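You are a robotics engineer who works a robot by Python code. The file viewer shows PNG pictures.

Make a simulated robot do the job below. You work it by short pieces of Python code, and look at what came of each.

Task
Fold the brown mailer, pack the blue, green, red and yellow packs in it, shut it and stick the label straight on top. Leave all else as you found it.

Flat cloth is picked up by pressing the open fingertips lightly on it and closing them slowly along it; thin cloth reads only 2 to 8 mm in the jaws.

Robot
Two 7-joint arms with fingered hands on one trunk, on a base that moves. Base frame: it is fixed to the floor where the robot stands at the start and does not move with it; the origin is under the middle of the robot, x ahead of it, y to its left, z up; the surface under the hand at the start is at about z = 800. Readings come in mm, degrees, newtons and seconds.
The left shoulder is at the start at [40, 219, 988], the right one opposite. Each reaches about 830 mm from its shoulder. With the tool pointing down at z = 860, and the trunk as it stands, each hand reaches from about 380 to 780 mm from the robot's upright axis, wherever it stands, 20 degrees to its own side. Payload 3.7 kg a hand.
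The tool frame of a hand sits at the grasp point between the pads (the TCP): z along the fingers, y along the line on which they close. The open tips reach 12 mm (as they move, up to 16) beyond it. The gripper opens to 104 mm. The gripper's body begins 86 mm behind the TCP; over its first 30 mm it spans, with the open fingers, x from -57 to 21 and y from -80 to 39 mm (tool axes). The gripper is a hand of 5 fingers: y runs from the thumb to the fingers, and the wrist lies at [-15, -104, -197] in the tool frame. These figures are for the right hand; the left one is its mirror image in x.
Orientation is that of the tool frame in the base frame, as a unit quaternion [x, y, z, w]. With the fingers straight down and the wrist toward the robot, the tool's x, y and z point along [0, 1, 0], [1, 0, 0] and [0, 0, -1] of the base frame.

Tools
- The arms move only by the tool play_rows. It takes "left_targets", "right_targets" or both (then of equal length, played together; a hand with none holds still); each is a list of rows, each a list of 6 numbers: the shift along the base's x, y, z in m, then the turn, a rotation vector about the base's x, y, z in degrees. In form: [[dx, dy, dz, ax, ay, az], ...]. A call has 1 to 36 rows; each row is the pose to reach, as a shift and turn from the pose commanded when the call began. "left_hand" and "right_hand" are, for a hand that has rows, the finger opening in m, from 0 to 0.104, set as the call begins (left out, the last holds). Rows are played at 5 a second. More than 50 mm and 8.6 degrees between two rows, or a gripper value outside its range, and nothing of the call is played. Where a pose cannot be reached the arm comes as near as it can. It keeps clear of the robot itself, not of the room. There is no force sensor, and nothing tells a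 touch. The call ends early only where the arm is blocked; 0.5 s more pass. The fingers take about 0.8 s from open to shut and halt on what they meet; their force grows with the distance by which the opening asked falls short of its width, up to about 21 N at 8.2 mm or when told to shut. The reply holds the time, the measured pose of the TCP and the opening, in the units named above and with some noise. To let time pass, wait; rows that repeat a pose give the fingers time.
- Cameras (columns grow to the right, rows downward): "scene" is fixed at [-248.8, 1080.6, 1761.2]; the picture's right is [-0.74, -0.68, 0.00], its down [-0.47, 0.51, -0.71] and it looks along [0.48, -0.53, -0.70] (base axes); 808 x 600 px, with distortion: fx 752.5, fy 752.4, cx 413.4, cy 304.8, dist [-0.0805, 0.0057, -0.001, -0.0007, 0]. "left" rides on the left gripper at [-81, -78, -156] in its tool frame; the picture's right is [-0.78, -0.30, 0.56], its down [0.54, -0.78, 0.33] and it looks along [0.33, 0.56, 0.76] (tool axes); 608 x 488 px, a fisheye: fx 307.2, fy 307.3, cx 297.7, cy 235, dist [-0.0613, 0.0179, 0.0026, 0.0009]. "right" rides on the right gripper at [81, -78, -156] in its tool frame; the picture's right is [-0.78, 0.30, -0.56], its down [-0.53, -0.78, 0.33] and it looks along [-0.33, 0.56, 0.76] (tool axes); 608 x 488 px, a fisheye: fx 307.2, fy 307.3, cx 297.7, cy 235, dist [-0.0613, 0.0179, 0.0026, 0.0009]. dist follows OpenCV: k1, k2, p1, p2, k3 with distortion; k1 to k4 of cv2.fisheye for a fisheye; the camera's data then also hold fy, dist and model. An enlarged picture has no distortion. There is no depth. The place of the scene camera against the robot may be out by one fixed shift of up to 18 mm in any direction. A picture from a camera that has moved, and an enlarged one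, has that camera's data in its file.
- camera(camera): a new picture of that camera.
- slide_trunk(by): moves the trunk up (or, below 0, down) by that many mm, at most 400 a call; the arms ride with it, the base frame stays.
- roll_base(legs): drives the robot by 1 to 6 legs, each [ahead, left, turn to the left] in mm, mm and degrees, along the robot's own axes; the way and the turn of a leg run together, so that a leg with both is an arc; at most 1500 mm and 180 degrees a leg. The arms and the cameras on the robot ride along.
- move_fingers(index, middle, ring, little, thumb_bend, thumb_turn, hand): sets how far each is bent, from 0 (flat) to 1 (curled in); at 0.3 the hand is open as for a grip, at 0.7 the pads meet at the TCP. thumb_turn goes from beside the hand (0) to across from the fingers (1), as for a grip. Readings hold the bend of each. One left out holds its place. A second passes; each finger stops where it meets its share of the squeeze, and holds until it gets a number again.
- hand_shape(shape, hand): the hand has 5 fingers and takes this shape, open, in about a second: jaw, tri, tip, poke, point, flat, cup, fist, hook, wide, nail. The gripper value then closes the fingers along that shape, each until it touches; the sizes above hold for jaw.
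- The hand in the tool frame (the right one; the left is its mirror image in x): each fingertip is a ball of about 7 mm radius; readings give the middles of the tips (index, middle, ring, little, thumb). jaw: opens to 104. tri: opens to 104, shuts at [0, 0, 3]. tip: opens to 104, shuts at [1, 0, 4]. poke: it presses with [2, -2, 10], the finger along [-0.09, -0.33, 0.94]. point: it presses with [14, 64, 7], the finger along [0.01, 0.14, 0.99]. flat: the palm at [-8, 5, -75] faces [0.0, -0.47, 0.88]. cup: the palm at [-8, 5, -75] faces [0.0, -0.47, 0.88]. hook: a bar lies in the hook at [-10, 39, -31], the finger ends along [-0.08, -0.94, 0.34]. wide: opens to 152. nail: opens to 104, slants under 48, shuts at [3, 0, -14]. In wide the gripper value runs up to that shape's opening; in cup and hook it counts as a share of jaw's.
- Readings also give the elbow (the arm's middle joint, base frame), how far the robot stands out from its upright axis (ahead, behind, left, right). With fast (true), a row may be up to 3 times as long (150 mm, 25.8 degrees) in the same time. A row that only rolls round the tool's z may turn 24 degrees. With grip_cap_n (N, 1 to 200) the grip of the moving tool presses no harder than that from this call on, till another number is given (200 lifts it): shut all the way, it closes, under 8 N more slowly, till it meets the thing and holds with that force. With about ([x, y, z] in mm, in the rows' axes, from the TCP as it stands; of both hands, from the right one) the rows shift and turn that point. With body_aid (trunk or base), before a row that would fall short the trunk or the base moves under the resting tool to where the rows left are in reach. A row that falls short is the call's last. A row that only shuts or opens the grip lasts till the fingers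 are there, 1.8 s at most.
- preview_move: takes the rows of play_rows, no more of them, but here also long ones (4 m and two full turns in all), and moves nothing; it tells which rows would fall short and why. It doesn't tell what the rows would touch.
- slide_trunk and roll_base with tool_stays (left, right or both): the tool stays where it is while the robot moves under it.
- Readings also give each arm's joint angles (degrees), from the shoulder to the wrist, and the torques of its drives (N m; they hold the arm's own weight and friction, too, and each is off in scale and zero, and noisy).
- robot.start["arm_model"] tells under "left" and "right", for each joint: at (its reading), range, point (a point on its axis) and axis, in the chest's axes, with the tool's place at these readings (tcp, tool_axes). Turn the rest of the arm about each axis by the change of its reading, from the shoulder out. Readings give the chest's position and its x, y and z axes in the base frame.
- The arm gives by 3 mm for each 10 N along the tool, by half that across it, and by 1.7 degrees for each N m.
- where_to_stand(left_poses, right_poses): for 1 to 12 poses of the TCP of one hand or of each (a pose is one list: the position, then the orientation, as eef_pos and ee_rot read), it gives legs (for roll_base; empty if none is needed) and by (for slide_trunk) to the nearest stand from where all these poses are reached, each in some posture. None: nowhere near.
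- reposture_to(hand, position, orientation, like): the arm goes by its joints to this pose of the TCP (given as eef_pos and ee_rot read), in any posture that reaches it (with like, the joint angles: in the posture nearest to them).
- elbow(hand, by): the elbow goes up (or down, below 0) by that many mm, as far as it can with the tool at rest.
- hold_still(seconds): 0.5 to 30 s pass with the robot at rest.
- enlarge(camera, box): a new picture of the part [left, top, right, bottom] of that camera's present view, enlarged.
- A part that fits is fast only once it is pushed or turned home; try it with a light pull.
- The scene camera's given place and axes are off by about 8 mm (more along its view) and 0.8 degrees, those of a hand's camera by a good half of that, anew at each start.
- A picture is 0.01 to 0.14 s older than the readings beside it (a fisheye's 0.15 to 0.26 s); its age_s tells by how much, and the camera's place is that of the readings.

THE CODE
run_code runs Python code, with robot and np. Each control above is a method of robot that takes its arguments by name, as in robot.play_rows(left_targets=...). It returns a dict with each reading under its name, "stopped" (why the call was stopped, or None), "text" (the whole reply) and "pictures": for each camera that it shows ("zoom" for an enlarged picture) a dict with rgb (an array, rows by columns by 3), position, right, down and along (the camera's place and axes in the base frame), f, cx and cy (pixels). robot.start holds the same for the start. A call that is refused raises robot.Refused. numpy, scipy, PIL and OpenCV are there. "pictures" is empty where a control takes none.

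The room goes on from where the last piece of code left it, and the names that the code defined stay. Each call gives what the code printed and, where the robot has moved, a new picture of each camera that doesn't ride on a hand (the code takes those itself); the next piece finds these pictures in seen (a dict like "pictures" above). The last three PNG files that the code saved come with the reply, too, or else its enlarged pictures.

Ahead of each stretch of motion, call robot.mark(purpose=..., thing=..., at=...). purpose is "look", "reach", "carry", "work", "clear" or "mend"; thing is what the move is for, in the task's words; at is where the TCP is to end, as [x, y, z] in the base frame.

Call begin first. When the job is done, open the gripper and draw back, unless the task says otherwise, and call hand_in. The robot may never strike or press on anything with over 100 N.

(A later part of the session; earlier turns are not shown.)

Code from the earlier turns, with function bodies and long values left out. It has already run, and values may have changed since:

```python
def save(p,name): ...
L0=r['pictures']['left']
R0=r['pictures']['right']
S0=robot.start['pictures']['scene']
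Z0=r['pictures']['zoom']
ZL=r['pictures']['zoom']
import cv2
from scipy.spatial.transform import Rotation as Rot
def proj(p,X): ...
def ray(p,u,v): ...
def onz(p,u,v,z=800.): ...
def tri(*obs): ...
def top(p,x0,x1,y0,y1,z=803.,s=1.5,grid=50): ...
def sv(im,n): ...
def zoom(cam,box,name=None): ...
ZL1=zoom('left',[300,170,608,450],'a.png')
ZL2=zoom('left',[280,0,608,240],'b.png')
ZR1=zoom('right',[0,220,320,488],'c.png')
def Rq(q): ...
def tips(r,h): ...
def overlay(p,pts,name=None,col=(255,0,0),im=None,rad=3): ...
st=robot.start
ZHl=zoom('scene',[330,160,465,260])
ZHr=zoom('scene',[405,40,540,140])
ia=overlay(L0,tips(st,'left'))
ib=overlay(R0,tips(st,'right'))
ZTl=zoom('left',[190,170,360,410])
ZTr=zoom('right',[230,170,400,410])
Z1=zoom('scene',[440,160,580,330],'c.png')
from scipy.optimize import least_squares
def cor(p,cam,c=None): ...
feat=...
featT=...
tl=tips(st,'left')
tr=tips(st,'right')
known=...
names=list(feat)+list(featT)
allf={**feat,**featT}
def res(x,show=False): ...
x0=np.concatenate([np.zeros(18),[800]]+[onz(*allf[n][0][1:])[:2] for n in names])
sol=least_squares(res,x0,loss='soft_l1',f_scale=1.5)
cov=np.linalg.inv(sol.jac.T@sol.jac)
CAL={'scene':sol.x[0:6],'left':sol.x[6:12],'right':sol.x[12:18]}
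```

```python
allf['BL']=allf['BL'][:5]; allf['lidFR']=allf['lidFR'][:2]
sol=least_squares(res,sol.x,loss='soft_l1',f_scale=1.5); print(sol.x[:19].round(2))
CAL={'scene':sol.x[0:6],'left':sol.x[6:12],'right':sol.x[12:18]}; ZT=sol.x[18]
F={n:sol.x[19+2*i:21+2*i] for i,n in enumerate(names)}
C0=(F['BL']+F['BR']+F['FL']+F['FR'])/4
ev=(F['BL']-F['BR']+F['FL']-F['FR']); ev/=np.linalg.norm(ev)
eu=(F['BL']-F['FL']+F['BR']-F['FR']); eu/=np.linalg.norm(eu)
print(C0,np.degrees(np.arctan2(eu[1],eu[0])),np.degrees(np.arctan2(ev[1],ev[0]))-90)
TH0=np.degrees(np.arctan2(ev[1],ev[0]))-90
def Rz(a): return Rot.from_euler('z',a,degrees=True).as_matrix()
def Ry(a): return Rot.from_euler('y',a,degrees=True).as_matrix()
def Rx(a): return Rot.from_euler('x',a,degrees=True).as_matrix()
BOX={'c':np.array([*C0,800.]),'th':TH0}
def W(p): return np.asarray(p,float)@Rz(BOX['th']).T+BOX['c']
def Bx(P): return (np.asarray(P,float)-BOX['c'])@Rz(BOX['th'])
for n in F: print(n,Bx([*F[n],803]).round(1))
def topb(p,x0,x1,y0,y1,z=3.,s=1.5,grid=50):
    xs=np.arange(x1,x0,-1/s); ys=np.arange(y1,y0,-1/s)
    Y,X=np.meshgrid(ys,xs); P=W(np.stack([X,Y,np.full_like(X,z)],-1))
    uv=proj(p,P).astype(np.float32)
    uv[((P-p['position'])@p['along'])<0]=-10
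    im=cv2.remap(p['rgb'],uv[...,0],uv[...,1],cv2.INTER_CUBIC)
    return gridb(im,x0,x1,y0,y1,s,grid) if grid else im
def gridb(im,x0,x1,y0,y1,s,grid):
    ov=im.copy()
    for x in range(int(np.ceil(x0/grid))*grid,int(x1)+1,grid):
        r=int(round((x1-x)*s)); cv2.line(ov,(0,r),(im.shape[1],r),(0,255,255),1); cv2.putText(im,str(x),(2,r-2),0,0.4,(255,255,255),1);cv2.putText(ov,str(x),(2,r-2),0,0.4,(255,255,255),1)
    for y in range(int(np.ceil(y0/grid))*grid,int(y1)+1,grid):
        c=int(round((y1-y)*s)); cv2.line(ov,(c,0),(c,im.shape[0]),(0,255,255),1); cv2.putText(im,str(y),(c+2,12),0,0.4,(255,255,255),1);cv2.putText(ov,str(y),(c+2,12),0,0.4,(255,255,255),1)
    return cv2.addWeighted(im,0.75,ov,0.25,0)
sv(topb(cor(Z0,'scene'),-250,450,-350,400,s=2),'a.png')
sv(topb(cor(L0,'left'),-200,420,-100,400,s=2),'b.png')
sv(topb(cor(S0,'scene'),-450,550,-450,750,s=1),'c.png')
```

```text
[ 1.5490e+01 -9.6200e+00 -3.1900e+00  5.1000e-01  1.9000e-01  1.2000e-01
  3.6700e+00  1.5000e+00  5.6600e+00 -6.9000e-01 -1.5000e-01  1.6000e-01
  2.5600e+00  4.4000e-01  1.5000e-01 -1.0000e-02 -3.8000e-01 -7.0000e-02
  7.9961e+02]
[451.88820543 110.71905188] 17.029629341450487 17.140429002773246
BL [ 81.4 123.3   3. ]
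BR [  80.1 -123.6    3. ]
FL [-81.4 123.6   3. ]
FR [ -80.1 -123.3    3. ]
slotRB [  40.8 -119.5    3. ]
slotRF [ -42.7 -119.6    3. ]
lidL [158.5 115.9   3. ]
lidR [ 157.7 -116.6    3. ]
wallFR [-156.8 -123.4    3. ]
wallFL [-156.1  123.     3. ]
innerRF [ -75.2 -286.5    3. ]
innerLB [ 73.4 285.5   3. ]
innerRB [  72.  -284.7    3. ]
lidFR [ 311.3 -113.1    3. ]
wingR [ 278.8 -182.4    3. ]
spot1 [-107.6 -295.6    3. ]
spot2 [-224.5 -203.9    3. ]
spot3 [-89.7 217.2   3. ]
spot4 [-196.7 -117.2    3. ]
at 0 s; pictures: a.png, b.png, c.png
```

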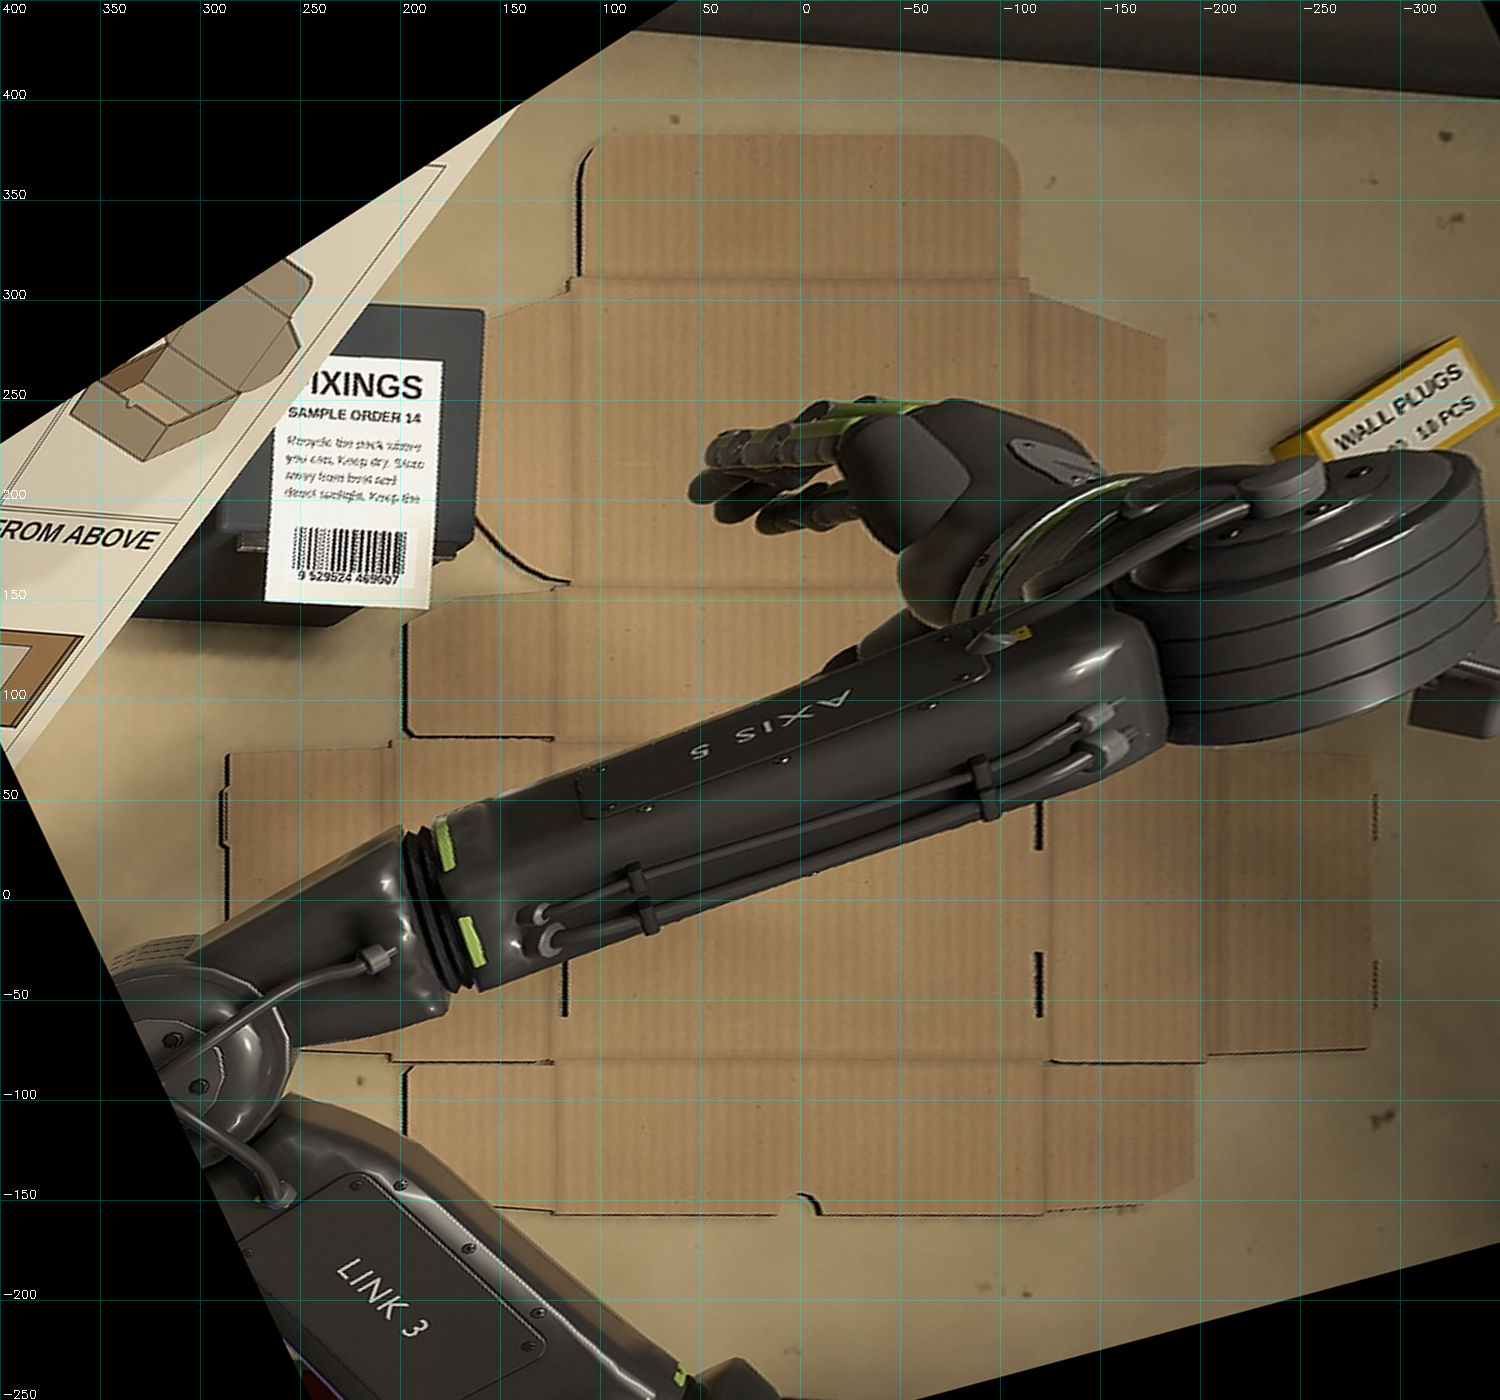

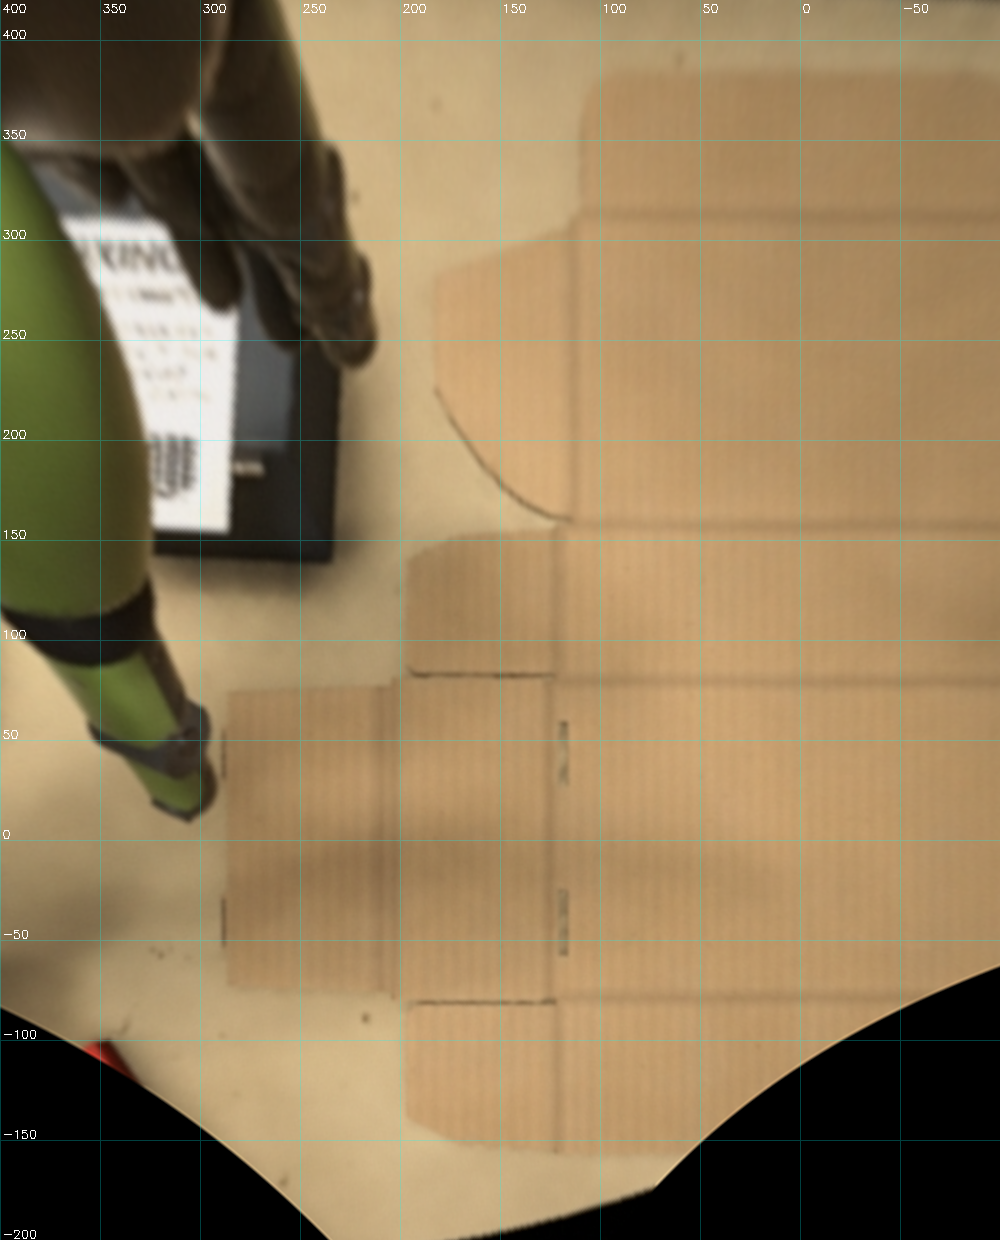

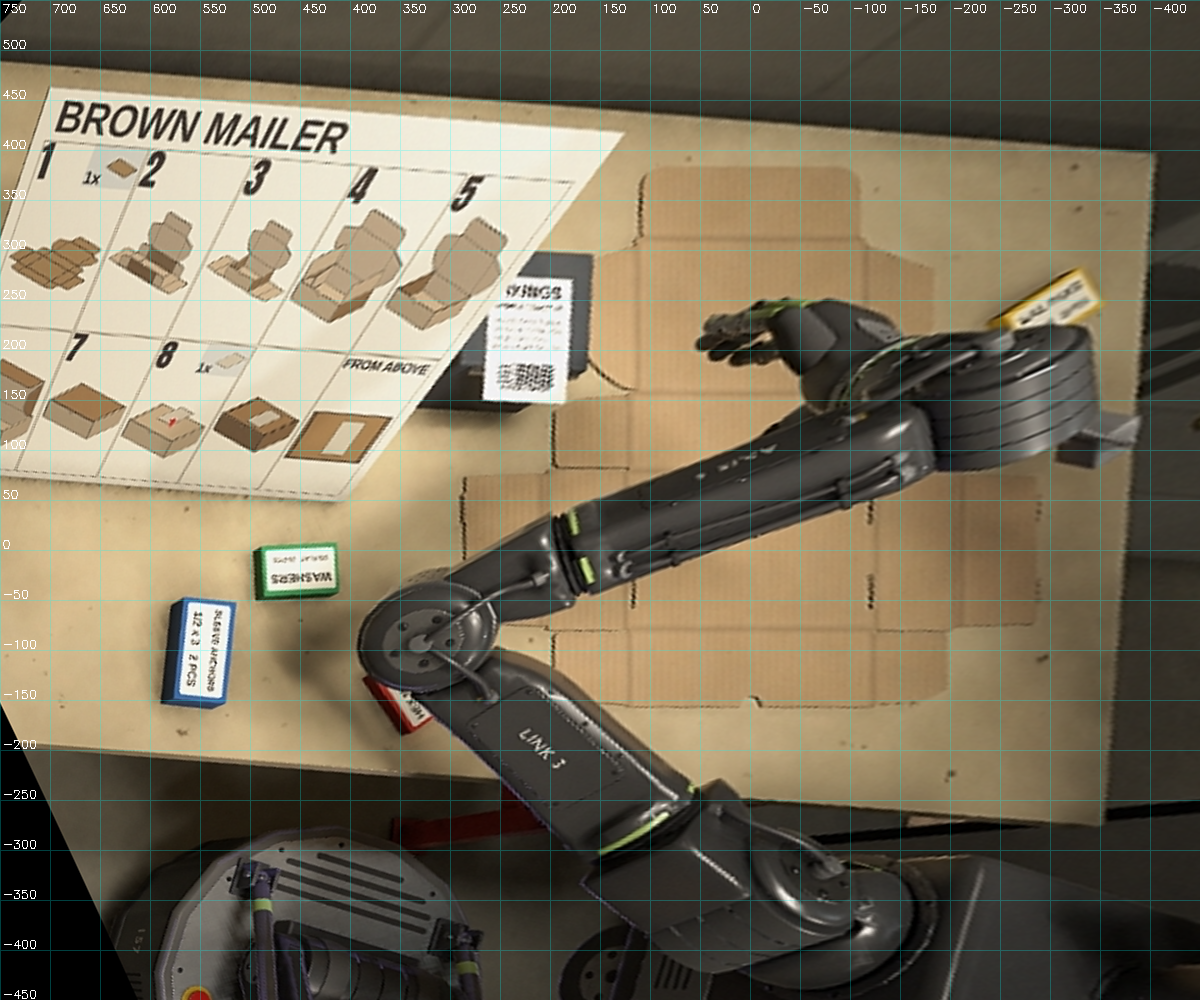

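```python
AM=robot.start['arm_model']
def fk(h,q):
    m=AM[h]; R=np.eye(3); t=np.zeros(3); pts=[]; axs=[]
    for i in range(7):
        a=np.array(m['axis'][i]); a=a/np.linalg.norm(a); p=np.array(m['point'][i])
        pts.append(R@p+t); axs.append(R@a)
        Ri=Rot.from_rotvec(a*np.radians(q[i]-m['at'][i])).as_matrix()
        t=t+R@(p-Ri@p); R=R@Ri
    T=np.array(m['tool_axes']).T; U,_,Vt=np.linalg.svd(T)
    return R@np.array(m['tcp'])+t, R@(U@Vt), np.array(pts), np.array(axs)
def ik(h,p,R,q0,it=120):
    rg=np.array(AM[h]['range']); q=np.array(q0,float); mid=rg.mean(1); half=(rg[:,1]-rg[:,0])/2
    for k in range(it):
        pp,RR,pts,axs=fk(h,q)
        e=np.concatenate([(p-pp)/200,Rot.from_matrix(R@RR.T).as_rotvec()])
        J=np.vstack([np.cross(axs,pp-pts).T/200,axs.T])
        Jp=J.T@np.linalg.inv(J@J.T+1e-3*np.eye(6))
        g=-((q-mid)/half)**5*0.15*(k<it-15)
        dq=Jp@e+(np.eye(7)-Jp@J)@g
        dq*=min(1,0.25/max(abs(dq).max(),1e-9))
        q=np.clip(q+np.degrees(dq),rg[:,0],rg[:,1])
    return q,np.linalg.norm(e[:3])*200,np.degrees(np.linalg.norm(e[3:])),(half-abs(q-mid)).min(),pts[3]
RD=np.array([[0,1,0],[1,0,0],[0,0,-1.]]).T
def ori(yaw=0,tilt=0,roll=0):
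    # box-frame orientation: tilt>0 points the fingers toward tool +y (wrist lower); roll about the horizontal y direction
    return Rz(yaw)@Rx(roll)@Ry(-tilt)@RD
poses=[('left',[-10,60,12],ori(-90)),('left',[-10,60,12],ori(-60)),('right',[-150,-50,0],ori(0,15)),('right',[-30,-50,50],ori(0,0)),('right',[0,-280,0],ori(90,15)),('right',[0,-120,60],ori(90,0)),('right',[0,-120,140],ori(90,30)),
('right',[220,-150,0],ori(70,15)),('right',[80,-110,120],ori(0,0,-80)),('right',[230,-290,12],ori(25)),('left',[-105,560,12],ori(80)),('left',[-140,350,12],ori(-30)),('left',[150,290,55],ori(0,45)),('left',[-50,0,85],ori(0,45))]
for u0,zc in [(-465,988),(-465,1120),(-465,1200),(-520,988),(-520,1080),(-520,1160)]:
    out=[]
    for h,p,R in poses:
        q,ep,er,mg,el=ik(h,np.array(p)+[-u0,0,800-zc],R,AM[h]['at'],80)
        out.append('%d/%d'%(ep+er,mg))
    print(u0,zc,out)
a=zoom('scene',[440,85,510,135]); b=zoom('right',[240,360,295,405]); c=zoom('right',[290,185,350,235])
save(a,'a.png');save(b,'b.png');save(c,'c.png')
```

```text
-465 988 ['0/37', '0/33', '40/0', '0/23', '124/0', '73/0', '75/0', '136/0', '0/7', '45/0', '0/32', '0/11', '0/33', '0/7']
-465 1120 ['0/43', '0/37', '0/5', '0/23', '158/0', '91/0', '104/0', '175/0', '0/5', '61/0', '0/33', '0/16', '0/44', '0/17']
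-465 1200 ['0/47', '0/45', '0/1', '0/17', '208/0', '104/0', '125/0', '211/0', '0/7', '93/0', '0/33', '0/24', '0/49', '0/28']
-520 988 ['0/35', '0/42', '0/2', '0/34', '147/0', '91/0', '94/0', '171/0', '0/10', '86/0', '0/13', '0/20', '0/46', '0/15']
-520 1080 ['0/39', '0/47', '0/7', '0/33', '190/0', '101/0', '111/0', '192/0', '0/9', '96/2', '0/22', '0/22', '0/53', '0/20']
-520 1160 ['0/43', '0/51', '0/3', '0/26', '200/0', '114/0', '130/0', '224/3', '0/6', '118/0', '0/28', '0/28', '0/50', '0/29']
at 0 s; pictures: a.png, b.png, c.png
```

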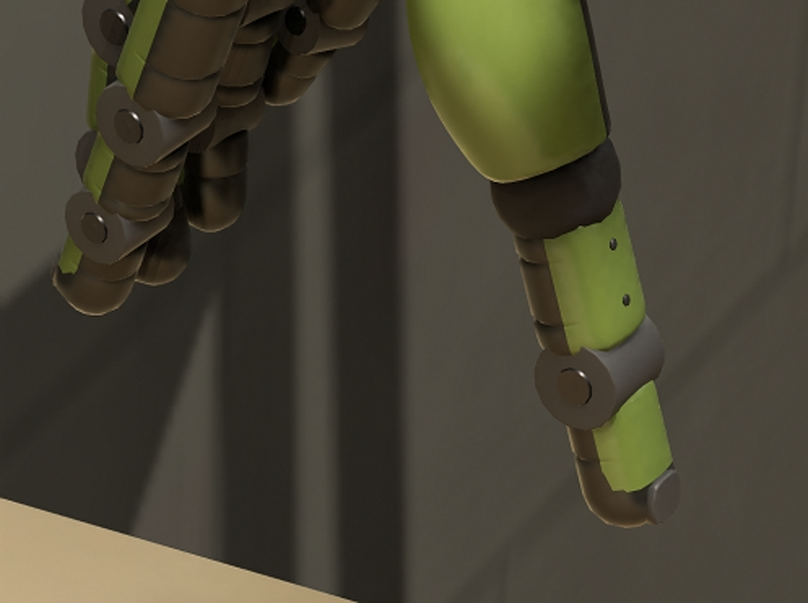

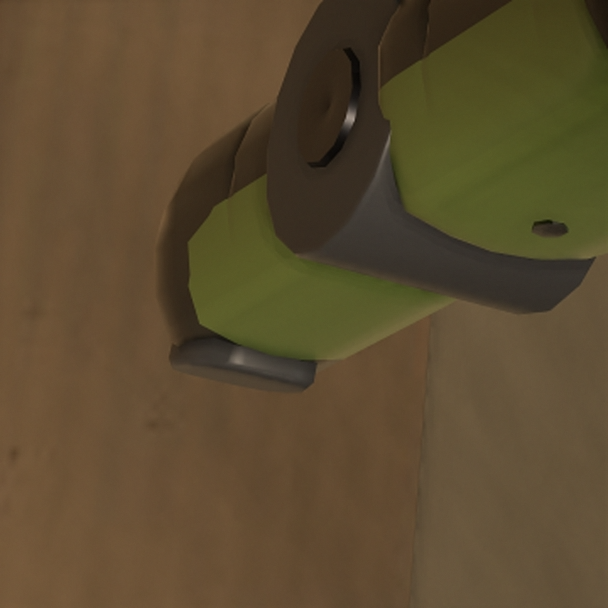

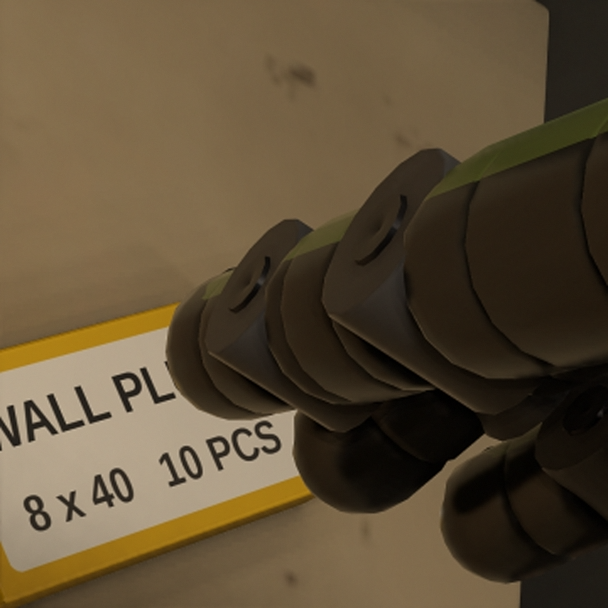

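```python
qR2=np.array(AM['right']['at']); qR2=qR2+[0,0,0,0,180,0,180]; qR2[5]*=-1
print(fk('right',qR2)[0],fk('right',AM['right']['at'])[0])
print(fk('right',AM['left']['at'])[0],fk('left',AM['left']['at'])[0]); print(fk('right',AM['left']['at'])[1].round(2))
for u0,zc in [(-465,988),(-465,1120),(-465,1200),(-520,988),(-520,1080),(-520,1160)]:
    out=[]
    for h,p,R in poses:
        if h=='left': continue
        q,ep,er,mg,el=ik(h,np.array(p)+[-u0,0,800-zc],R,qR2,80)
        out.append('%d/%d'%(ep+er,mg))
        if (u0,zc)==(-520,1080): print(p,q.round(),el.round())
    print(u0,zc,out)
```

```text
[585.74332873 -42.35809795  -1.97011778] [585.6 -42.3  -2. ]
[ 426.15461316 -327.24475428  -23.22671274] [426.  324.4 -22.2]
[[ 0.  1.  0.]
 [ 1. -0.  0.]
 [ 0.  0. -1.]]
-465 988 ['37/0', '0/23', '0/27', '0/34', '0/33', '2/9', '0/2', '0/40']
-465 1120 ['0/5', '0/23', '0/33', '0/44', '0/39', '20/18', '1/0', '0/33']
-465 1200 ['0/17', '0/28', '0/34', '0/49', '0/41', '51/0', '6/0', '1/5']
-520 988 ['0/2', '0/31', '0/23', '0/31', '0/29', '57/0', '0/2', '26/16']
[-150, -50, 0] [  63.   27.  -95.  136.    9. -108.   97.] [ 297. -347. -135.]
[-30, -50, 50] [ 86.  28. -92. 110.  49. -84.  85.] [ 327. -352.  -19.]
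[0, -280, 0] [ 56.  45. -47.  58. 113. -88. -86.] [ 242. -434. -118.]
[0, -120, 60] [ 73.  35. -65.  79. 102. -77. -52.] [ 298. -390.  -72.]
[0, -120, 140] [ 58.  35. -35.  76. 114. -82. -60.] [ 274. -391. -127.]
[220, -150, 0] [ 78.   7. -51.   3. 105. -71. -89.] [ 343. -271.  -76.]
[80, -110, 120] [  83.   -7. -103.   55.   16. -112.   24.] [ 348. -163.  -43.]
[230, -290, 12] [ 78.  20. -67.  21.  88. -52. -33.] [ 348. -278.  -40.]
-520 1080 ['0/6', '0/31', '0/26', '0/37', '0/33', '69/0', '0/2', '29/18']
-520 1160 ['0/16', '0/32', '0/28', '0/42', '0/35', '69/5', '0/8', '58/0']
at 0 s; pictures: none, as the robot has not moved
```

```python
ST={'r':robot.start}; CMD={}
def meas(h,r=None):
    r=r or ST['r']; return np.array(r[h+'_eef_pos'],float),Rq(r[h+'_ee_rot'])
def sync(*hs):
    for h in hs or ('left','right'): CMD[h]=meas(h)
def quat(Rb): return Rot.from_matrix(Rz(BOX['th'])@Rb).as_quat().tolist()
def rep(*hs):
    r=ST['r']
    print('t',r['t'],'stopped',r['stopped'])
    for h in hs or ('left','right'):
        p,R=meas(h); s=''
        if h in CMD:
            s=' err %s %s'%(((p-CMD[h][0])@Rz(BOX['th'])).round(1),(np.degrees(Rot.from_matrix(R@CMD[h][1].T).as_rotvec())@Rz(BOX['th'])).round(1))
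        print(h,Bx(p).round(1),s,'w',r[h+'_grip_width'],r[h+'_shape'],'bend',r[h+'_bend'])
        print('   tips',Bx(tips(r,h)).round(1).tolist())
        print('   q',r[h+'_joint angles'],'tau',r[h+'_joint torques'],'elbow',Bx(r[h+'_elbow']).round())
def call(name,**k):
    ST['r']=getattr(robot,name)(**k); return ST['r']
def mark(purpose,thing,pb): robot.mark(purpose=purpose,thing=thing,at=[round(float(a),1) for a in W(pb)])
mark('reach','brown mailer',[-140,-50,130])
call('slide_trunk',by=140)
call('roll_base',legs=[[-5,-28,17.5]])
print(ST['r']['robot x, y, heading'],ST['r']['chest position'],Bx(ST['r']['chest position']))
sync(); rep()
```

```text
[2.6, -26.3, 17.8] [1.9, -26.4, 1128.0] [-470.41310986    1.58917919  328.        ]
t 3.8 stopped None
left [-45.4 333.9 300.9]  err [0. 0. 0.] [0. 0. 0.] w 103.7 jaw bend [0.3, 0.3, 0.3, 0.3, 0.3, 0.97]
   tips [[12.6, 329.3, 298.1], [13.8, 345.4, 296.9], [14.1, 362.6, 300.3], [11.9, 377.4, 319.2], [-104.3, 333.3, 298.8]]
   q [65.4, 57.9, -18.5, 117.0, 69.7, -113.8, 36.0] tau [12.15, 3.28, 4.81, 0.36, -0.4, 0.61, 0.06] elbow [-270.  486.  274.]
right [117.7 -31.8 321.6]  err [0. 0. 0.] [0. 0. 0.] w 103.8 jaw bend [0.3, 0.3, 0.3, 0.3, 0.3, 0.97]
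   tips [[175.3, -25.2, 317.8], [177.5, -42.6, 317.4], [177.3, -59.0, 321.0], [175.2, -73.7, 340.4], [58.1, -32.1, 319.0]]
   q [103.0, 15.4, -72.5, 74.6, -115.2, 93.5, -125.2] tau [17.24, 1.06, 4.85, -0.24, -0.52, -0.37, 0.04] elbow [-128. -281.  406.]
at 4 s; pictures: scene
```

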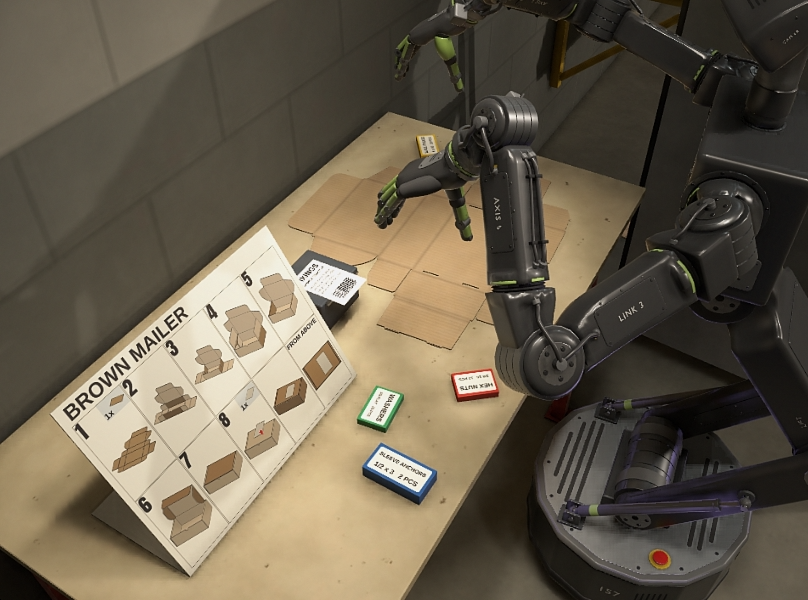

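```python
def cam(c,name=None):
    p=robot.camera(camera=c)['pictures'][c]
    if name: save(p,name)
    return p
S1=seen['scene']; L1=cam('left','a.png'); R1=cam('right','b.png')
ZP=zoom('scene',[340,350,520,510]); ZY=zoom('scene',[395,120,475,180]); ZB=zoom('scene',[280,160,520,360],'c.png')
ZL3=zoom('left',[200,150,420,370]); ZL4=zoom('left',[230,300,450,488])
def ikb(h,pb,Rb,q0=None,it=100):
    r=ST['r']; A=np.array(r['chest axes']).T
    q0=r[h+'_joint angles'] if q0 is None else q0
    q,ep,er,mg,el=ik(h,A.T@(W(pb)-r['chest position']),A.T@Rz(BOX['th'])@Rb,q0,it)
    return q.round(),round(ep,1),round(er,1),round(mg),Bx(A@el+r['chest position']).round()
for p,R in [([-100,-60,150],ori(20,0)),([-130,-60,100],ori(20,10)),([-150,-50,0],ori(0,15)),([-150,-50,0],ori(20,15)),([-150,-50,0],ori(0,0)),([-150,-50,0],ori(20,30)),([-150,-50,0],ori(0,30)),([-150,-20,0],ori(0,30)),([-150,-90,0],ori(0,30))]:
    print(p,ikb('right',p,R,qR2))
```

```text
[-100, -60, 150] (array([ 96.,  40., -92., 137.,  58., -81.,  82.]), np.float64(0.0), np.float64(0.0), 7, array([-172., -402.,  356.]))
[-130, -60, 100] (array([ 76.,  40., -92., 144.,  28., -91.,  86.]), np.float64(26.4), np.float64(4.2), 0, array([-181., -406.,  264.]))
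[-150, -50, 0] (array([  6.,  20., -61., 138., -32., -97.,  55.]), np.float64(0.0), np.float64(0.0), 6, array([-387., -311.,   27.]))
[-150, -50, 0] (array([ 27.,  39., -76., 141., -11., -84.,  64.]), np.float64(0.0), np.float64(0.0), 3, array([-307., -402.,  100.]))
[-150, -50, 0] (array([  66.,   27., -101.,  136.,   24., -103.,  107.]), np.float64(0.0), np.float64(0.0), 8, array([-166., -345.,  204.]))
[-150, -50, 0] (array([ 12.,  42., -74., 139., -38., -69.,  69.]), np.float64(0.0), np.float64(0.0), 5, array([-372., -416.,   86.]))
[-150, -50, 0] (array([ -9.,  20., -60., 134., -55., -76.,  58.]), np.float64(0.0), np.float64(0.0), 10, array([-466., -314.,   27.]))
[-150, -20, 0] (array([ -9.,  14., -61., 130., -58., -76.,  56.]), np.float64(0.0), np.float64(0.0), 14, array([-469., -278.,   19.]))
[-150, -90, 0] (array([ -7.,  31., -59., 138., -51., -77.,  64.]), np.float64(0.0), np.float64(0.0), 6, array([-452., -366.,   48.]))
at 4 s; pictures: a.png, b.png, c.png
```

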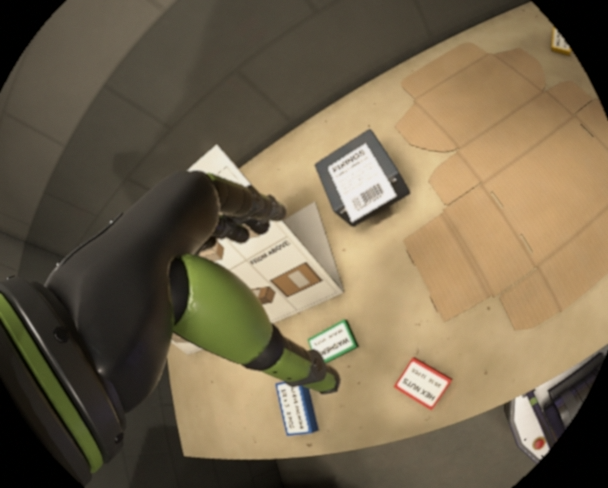

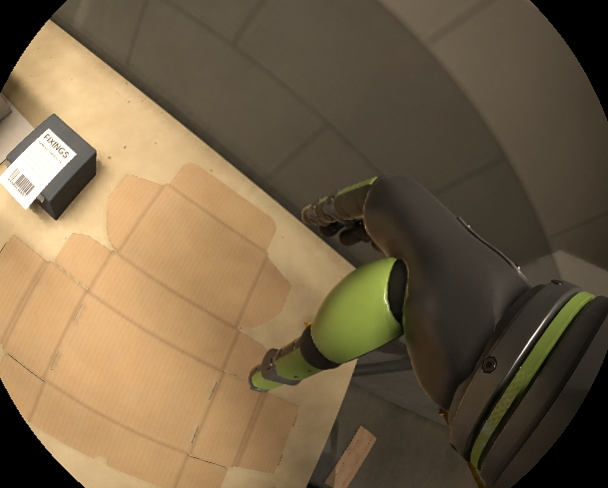

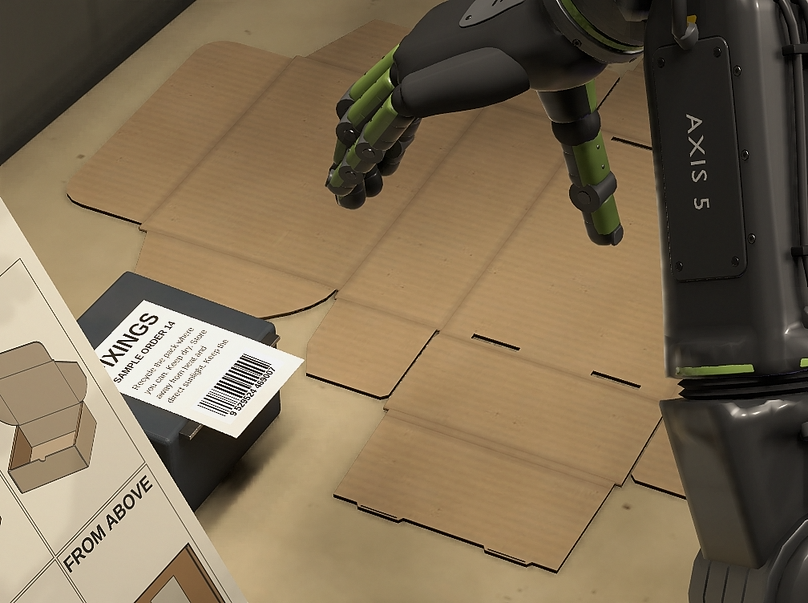

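```python
from scipy.spatial.transform import Slerp
def curb(h): return Bx(CMD[h][0]),Rz(BOX['th']).T@CMD[h][1]
def ang(A,B): return np.degrees(Rot.from_matrix(A@B.T).magnitude())
def path(h,wps,step=40,astep=8.0,n=None,smooth=False):
    P=[curb(h)]+[(np.array(p,float),R) for p,R in wps]
    L=[max(np.linalg.norm(P[i+1][0]-P[i][0])/step,ang(P[i+1][1],P[i][1])/astep,1e-3) for i in range(len(wps))]
    if n is None and not smooth:
        out=[]
        for i,l in enumerate(L):
            k=int(np.ceil(l-1e-6)); sl=Slerp([0,1],Rot.from_matrix([P[i][1],P[i+1][1]]))
            out+=[(P[i][0]+(P[i+1][0]-P[i][0])*t,sl(t).as_matrix()) for t in np.arange(1,k+1)/k]
        return out
    s=np.concatenate([[0],np.cumsum(L)]); n=n or int(np.ceil(s[-1]*1.12))
    from scipy.interpolate import PchipInterpolator
    f=PchipInterpolator(s,np.array([p for p,_ in P])); sl=Slerp(s,Rot.from_matrix([R for _,R in P]))
    return [(f(t),sl(min(t,s[-1])).as_matrix()) for t in np.arange(1,n+1)/n*s[-1]]
def rows(h,pl):
    p0,R0=CMD[h]; A=Rz(BOX['th'])
    return [[*((W(p)-p0)/1000).tolist(),*np.degrees(Rot.from_matrix(A@R@R0.T).as_rotvec()).tolist()] for p,R in pl]
def play(left=None,right=None,lh=None,rh=None,prev=False,quiet=False,**kw):
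    d={h:list(pl) for h,pl in (('left',left),('right',right)) if pl is not None}
    n=max(len(v) for v in d.values())
    for h in d: d[h]+=[d[h][-1]]*(n-len(d[h]))
    for i in range(0,n,36):
        k={h+'_targets':rows(h,d[h][i:i+36]) for h in d}
        if prev:
            print(robot.preview_move(**k)['text']); return
        if i==0:
            if lh is not None: k['left_hand']=lh/1000
            if rh is not None: k['right_hand']=rh/1000
        r=call('play_rows',**k,**kw)
        for h in d:
            p,R=d[h][i:i+36][-1]; CMD[h]=(W(p),Rz(BOX['th'])@R)
        if r['stopped']:
            print('STOPPED',r['text'][:600]); sync(*d); break
    if not quiet: rep(*d)
    return r
def both(lw,rw,step=40,astep=8.0):
    n=max(len(path('left',lw,step,astep,smooth=True)),len(path('right',rw,step,astep,smooth=True)))
    return path('left',lw,step,astep,n=n),path('right',rw,step,astep,n=n)
pb=[-50,-45,130]; Rb=ori(5,0); q=ikb('right',pb,Rb,qR2); print(q)
mark('reach','brown mailer front wall',pb)
r=call('reposture_to',hand='right',position=W(pb).tolist(),orientation=quat(Rb),like=q[0].tolist()); print(r['text'][:300])
r=call('hand_shape',shape='nail',hand='right')
sync(); rep()
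lp,rp=both([([-20,200,130],ori(-55)),([-10,75,28],ori(-90))],[([-135,-35,35],ori(0,5))])
play(lp,rp,prev=True)
```

```text
(array([ 96.,  31., -97., 126.,  55., -85.,  94.]), np.float64(0.0), np.float64(0.0), 18, array([-147., -361.,  358.]))
t: 10.1
left_eef_pos: [308.2, 415.5, 1102.4]
left_ee_rot: [0.59, 0.808, -0.002, 0.0]
left_grip_width: 103.7
left_shape: jaw
left_bend: [0.3, 0.3, 0.3, 0.3, 0.3, 0.97]
left_fingertips: [[-5.3, 58.0, 2.6], [10.8, 59.3, 3.8], [28.0, 59.8, 0.3], [42.8, 57.8, -18.6], [0.1, -58.9, 2.3]]
left_joint angles:
t 11.0 stopped None
left [-47.5 333.6 302.4]  err [0. 0. 0.] [0. 0. 0.] w 103.7 jaw bend [0.3, 0.3, 0.3, 0.3, 0.3, 0.97]
   tips [[10.6, 328.9, 299.6], [11.7, 345.0, 298.4], [12.0, 362.2, 301.8], [9.9, 377.0, 320.7], [-106.4, 333.1, 300.3]]
   q [65.0, 58.0, -18.4, 117.2, 69.6, -113.5, 35.9] tau [11.66, 3.61, 4.77, -0.1, -0.49, 0.69, 0.05] elbow [-276.  489.  274.]
right [-49.8 -44.3 128.7]  err [0. 0. 0.] [0. 0. 0.] w 97.7 nail bend [0.31, 0.92, 0.93, 0.93, 0.3, 0.97]
   tips [[7.6, -39.6, 127.3], [-52.2, -53.9, 175.3], [-54.8, -69.7, 181.6], [-55.7, -82.9, 186.2], [-109.2, -49.0, 126.0]]
   q [93.3, 31.5, -93.7, 126.0, 54.1, -87.4, 92.2] tau [14.09, -0.05, 4.5, -0.62, -0.69, 0.05, -0.02] elbow [-148. -364.  344.]
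every row is in reach
left fingertips at the last pose, as now bent (base frame): [[431.0, 121.0, 826.0], [448.0, 125.0, 825.0], [464.0, 129.0, 829.0], [478.0, 136.0, 848.0], [402.0, 234.0, 827.0]]
right fingertips at the last pose, as now bent (base frame): [[389.0, 54.0, 839.0], [328.0, 26.0, 882.0], [329.0, 10.0, 889.0], [330.0, -3.0, 894.0], [276.0, 19.0, 829.0]]
at 11 s; pictures: scene
```

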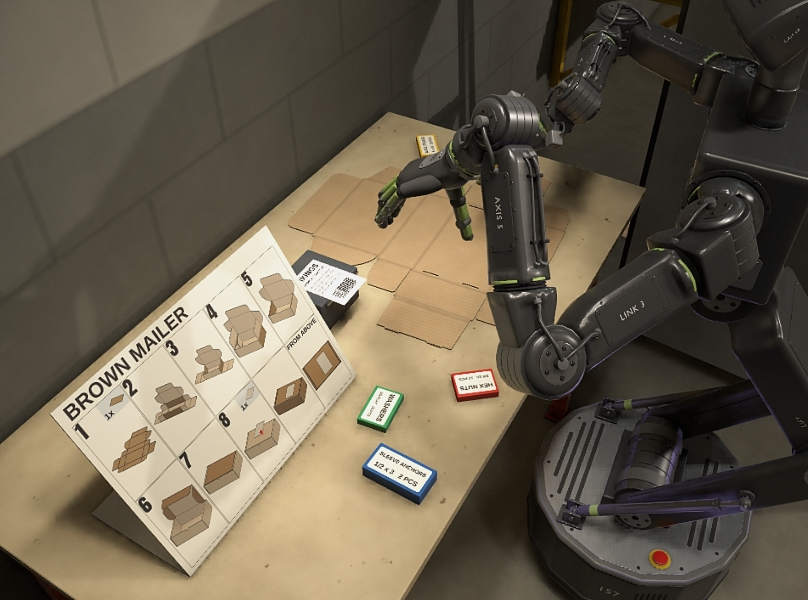

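```python
mark('reach','brown mailer front wall',[-135,-35,35])
play(lp,rp,lh=60,rh=42)
L2=cam('left','a.png'); R2=cam('right','b.png')
def zat(c,pb,half,name=None):
    # enlarged picture around a box-frame point
    p=robot.camera(camera=c)['pictures'][c]; uv=proj(cor(p,c),W(pb)); H,Wd=p['rgb'].shape[:2]
    hx=half*(4/3 if c=='scene' else 1); hy=half
    x0=np.clip(uv[0]-hx,0,Wd-2*hx); y0=np.clip(uv[1]-hy,0,H-2*hy)
    return cor(zoom(c,[x0,y0,x0+2*hx,y0+2*hy],name),c)
tp=Bx(tips(ST['r'],'right'))
Za=zat('left',(tp[0]+tp[4])/2,60); overlay(Za,W(tp),'c.png')
print(ST['r']['right_fingertips'],ST['r']['left_fingertips'])
```

```text
t 14.9 stopped None
left [-10.   74.   28.4]  err [-0.  -1.   0.4] [-0.3 -0.2 -0. ] w 61.0 jaw bend [0.47, 0.47, 0.47, 0.47, 0.46, 1.0]
   tips [[-15.5, 36.7, 25.1], [1.0, 37.0, 24.6], [17.4, 35.8, 28.4], [32.7, 34.6, 41.0], [-10.2, 112.3, 25.5]]
   q [48.4, 28.6, -47.3, 92.4, 79.4, -80.6, -44.7] tau [15.99, 1.41, 5.81, 3.78, 0.52, 0.51, 0.09] elbow [-214.  360.  150.]
right [-135.4  -35.6   36.6]  err [-0.4 -0.6  1.6] [-0.3 -0.   0.2] w 43.1 nail bend [0.63, 0.93, 0.95, 0.96, 0.42, 1.0]
   tips [[-109.1, -35.2, 53.7], [-142.8, -44.1, 83.5], [-147.6, -60.9, 91.7], [-148.9, -72.3, 97.6], [-165.3, -34.6, 49.8]]
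   q [79.6, 21.4, -107.9, 137.1, 30.3, -103.3, 116.8] tau [11.39, 0.05, 3.41, 1.25, -0.53, -0.34, 0.08] elbow [-133. -315.  267.]
[[0.2, 27.7, -14.7], [-8.7, -3.3, -47.3], [-25.5, -7.4, -55.8], [-37.0, -8.2, -61.8], [1.0, -28.6, -15.8]] [[-5.5, 37.3, 3.5], [11.0, 37.0, 4.0], [27.4, 38.2, 0.3], [42.8, 39.5, -12.3], [-0.2, -38.3, 2.7]]
at 15 s; pictures: scene, a.png, b.png, c.png
```

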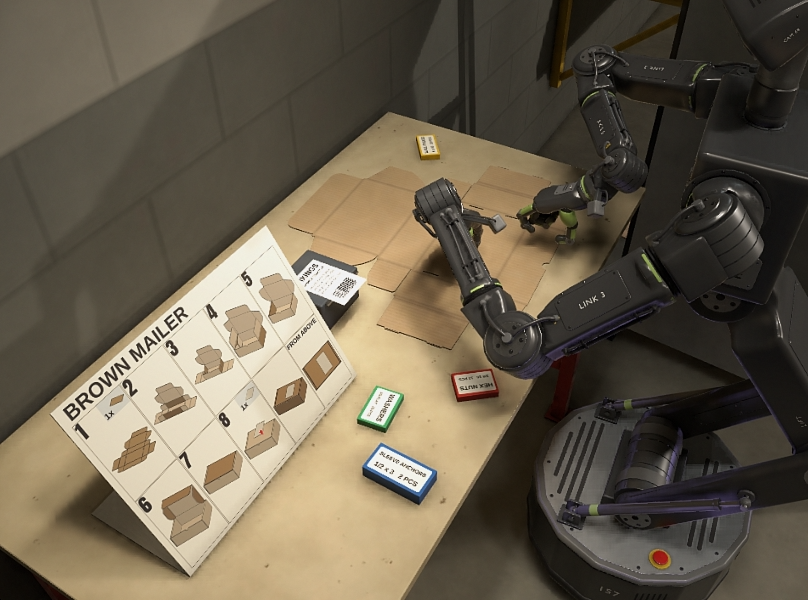

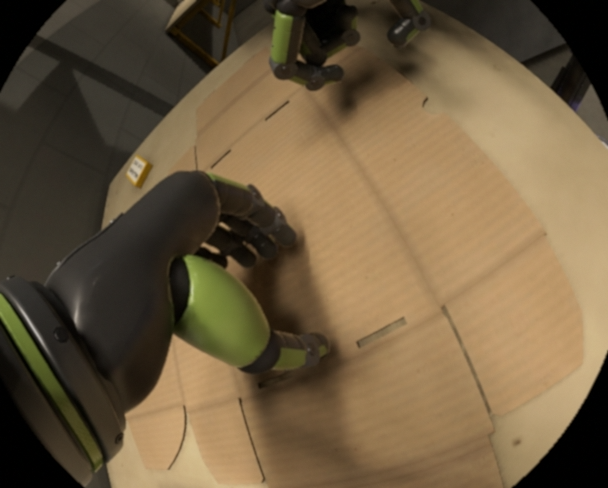

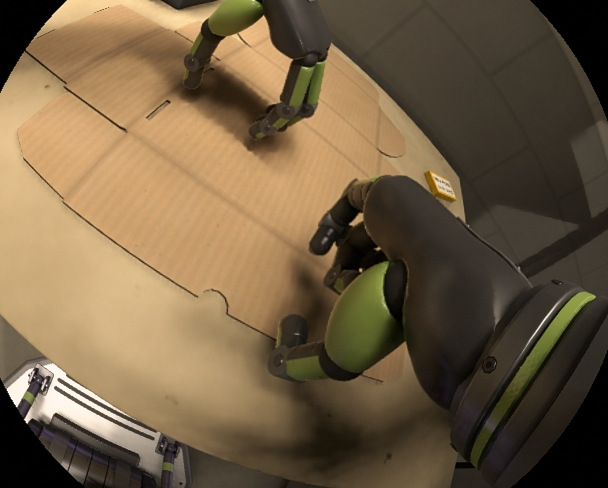

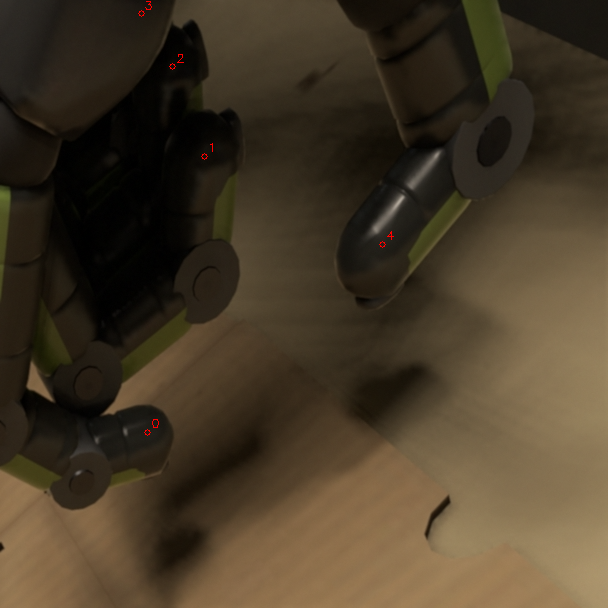

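```python
def plane(p,o,ex,ey,x0,x1,y0,y1,s=4,grid=10):
    # picture laid on a plane in the box frame: ex to the right, ey up
    xs=np.arange(x0,x1,1/s); ys=np.arange(y1,y0,-1/s); X,Y=np.meshgrid(xs,ys)
    P=W(np.array(o,float)+X[...,None]*np.array(ex,float)+Y[...,None]*np.array(ey,float))
    uv=proj(p,P).astype(np.float32); uv[((P-p['position'])@p['along'])<0]=-10
    im=cv2.remap(p['rgb'],uv[...,0],uv[...,1],cv2.INTER_CUBIC)
    im=(255*(im/255.)**0.7).astype(np.uint8); ov=im.copy()
    for x in range(int(np.ceil(x0/grid))*grid,int(x1)+1,grid):
        c=int(round((x-x0)*s)); cv2.line(ov,(c,0),(c,im.shape[0]),(0,255,255),1)
        for I in (im,ov): cv2.putText(I,str(x),(c+2,12),0,0.35,(255,255,255),1)
    for y in range(int(np.ceil(y0/grid))*grid,int(y1)+1,grid):
        r=int(round((y1-y)*s)); cv2.line(ov,(0,r),(im.shape[1],r),(0,255,255),1)
        for I in (im,ov): cv2.putText(I,str(y),(2,r-2),0,0.35,(255,255,255),1)
    return cv2.addWeighted(im,0.8,ov,0.2,0)
Zs=zat('scene',[-145,-35,85],42,'a.png')
Zr=zat('right',tp[4]+[-10,0,0],45)
Zl=zat('left',tp[4]+[-10,0,10],35)
sv(np.hstack([overlay(Zl,W(tp[4:5]),im=(255*(Zl['rgb']/255.)**0.7).astype(np.uint8)),overlay(Zr,W(tp[4:5]),im=(255*(Zr['rgb']/255.)**0.7).astype(np.uint8))]),'b.png')
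sv(plane(Zs,[0,-35,0],[1,0,0],[0,0,1],-220,-60,20,160,s=5),'c.png')
```

```text
at 15 s; pictures: a.png, b.png, c.png
```

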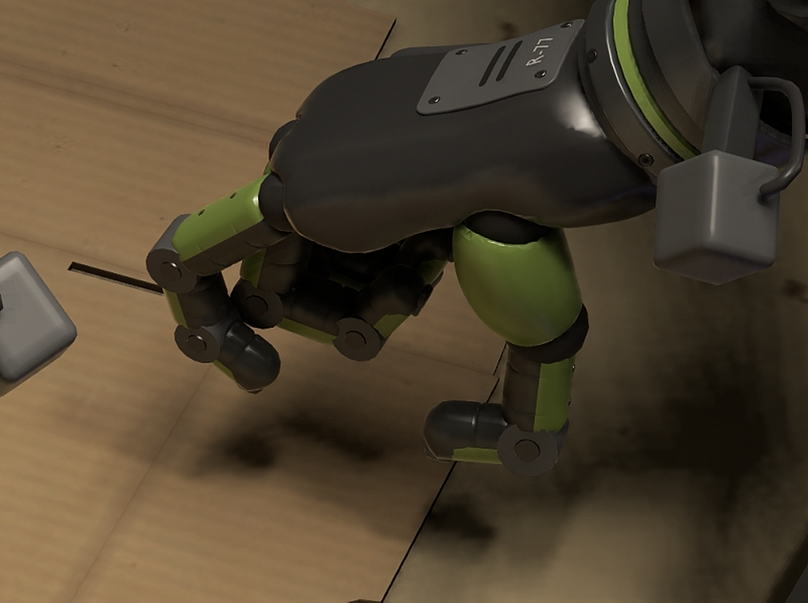

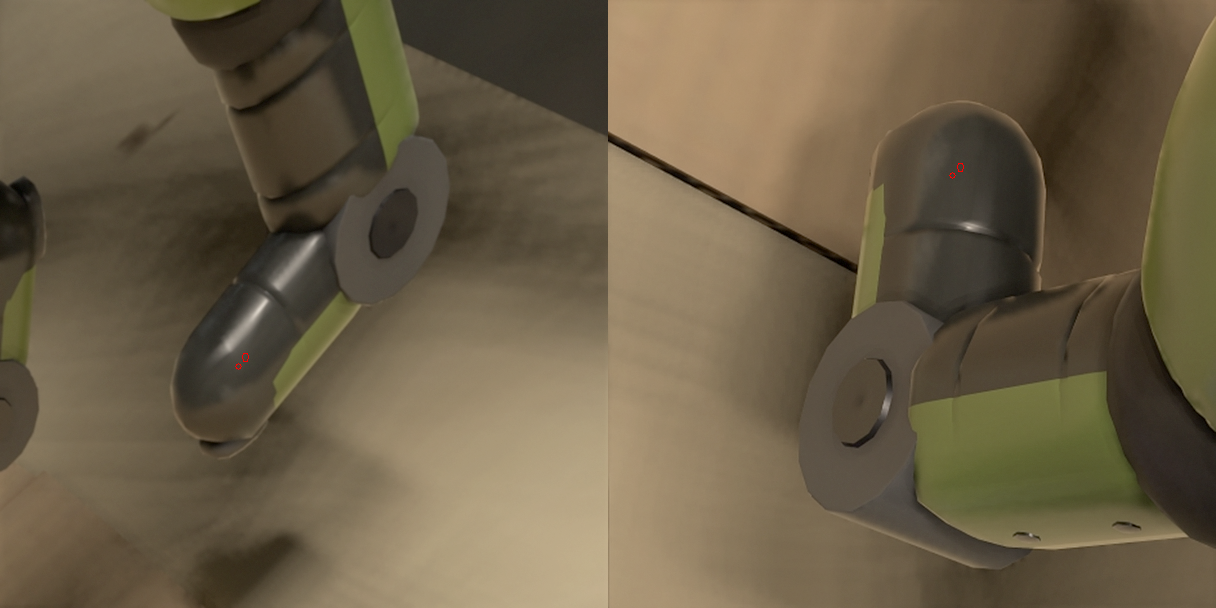

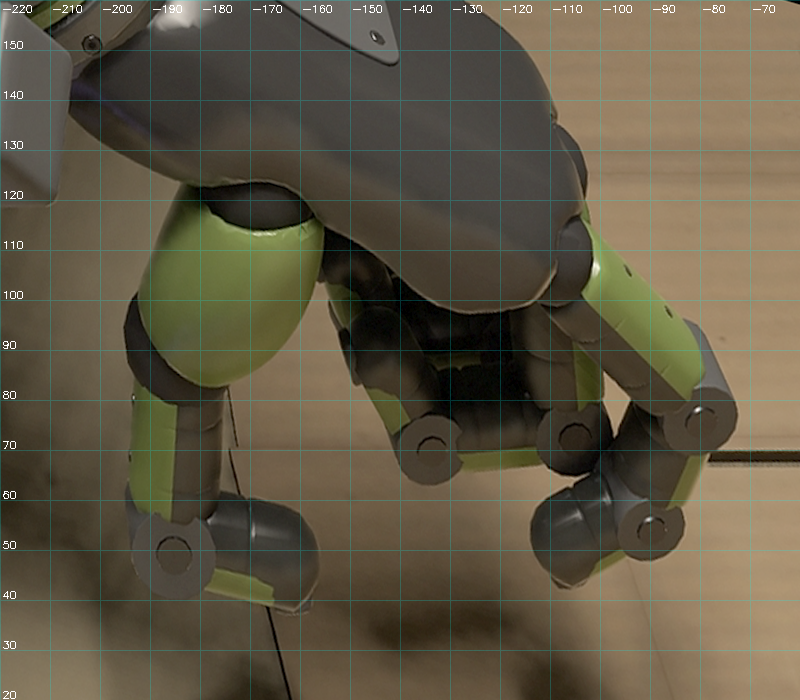

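```python
def trib(*o):
    X,e=tri(*o); return Bx(X).round(1),e
def tool(h,pb,r=None):
    p,R=meas(h,r); return ((W(pb)-p)@R).round(1)
for n,o in {'IP':[(Zl,393,223),(Zr,260,402),(Zs,526,447)],'nail':[(Zl,216,452),(Zs,432,457)],'tip':[(Zl,226,385),(Zr,350,185),(Zs,449,428)],
 'idxDIP':[(Za,82,483),(Zs,196,341)],'midDIP':[(Za,205,285),(Zs,358,340)],'idxnail':[(Za,160,472),(Zs,254,390)],'idxtip':[(Za,143,437),(Zs,256,362)]}.items():
    X,e=trib(*o); print(n,X,e,tool('right',X))
sv(topb(cor(R2,'right'),-200,120,-150,300,s=2.5),'a.png'); sv(topb(cor(L2,'left'),-200,120,-150,300,s=2.5),'b.png')
```

```text
IP [-186.8  -30.8   53. ] [0.3, 0.9, 1.1] [  4.9 -49.7 -20.9]
nail [-160.   -35.3   39.1] [1.2, 1.2] [  0.4 -24.3  -4.7]
tip [-163.8  -37.1   47.1] [0.3, 0.7, 1.0] [ -1.5 -27.4 -12.9]
idxDIP [-91.6 -27.6  60.3] [0.1, 0.1] [  7.7  45.7 -19.8]
midDIP [-133.3  -40.3   66.2] [0.4, 0.4] [ -4.9   4.7 -29.3]
idxnail [-107.3  -37.1   42.1] [0.1, 0.1] [-1.6 28.5 -3. ]
idxtip [-107.6  -33.4   54.6] [0.1, 0.1] [  2.   29.3 -15.5]
at 15 s; pictures: a.png, b.png
```

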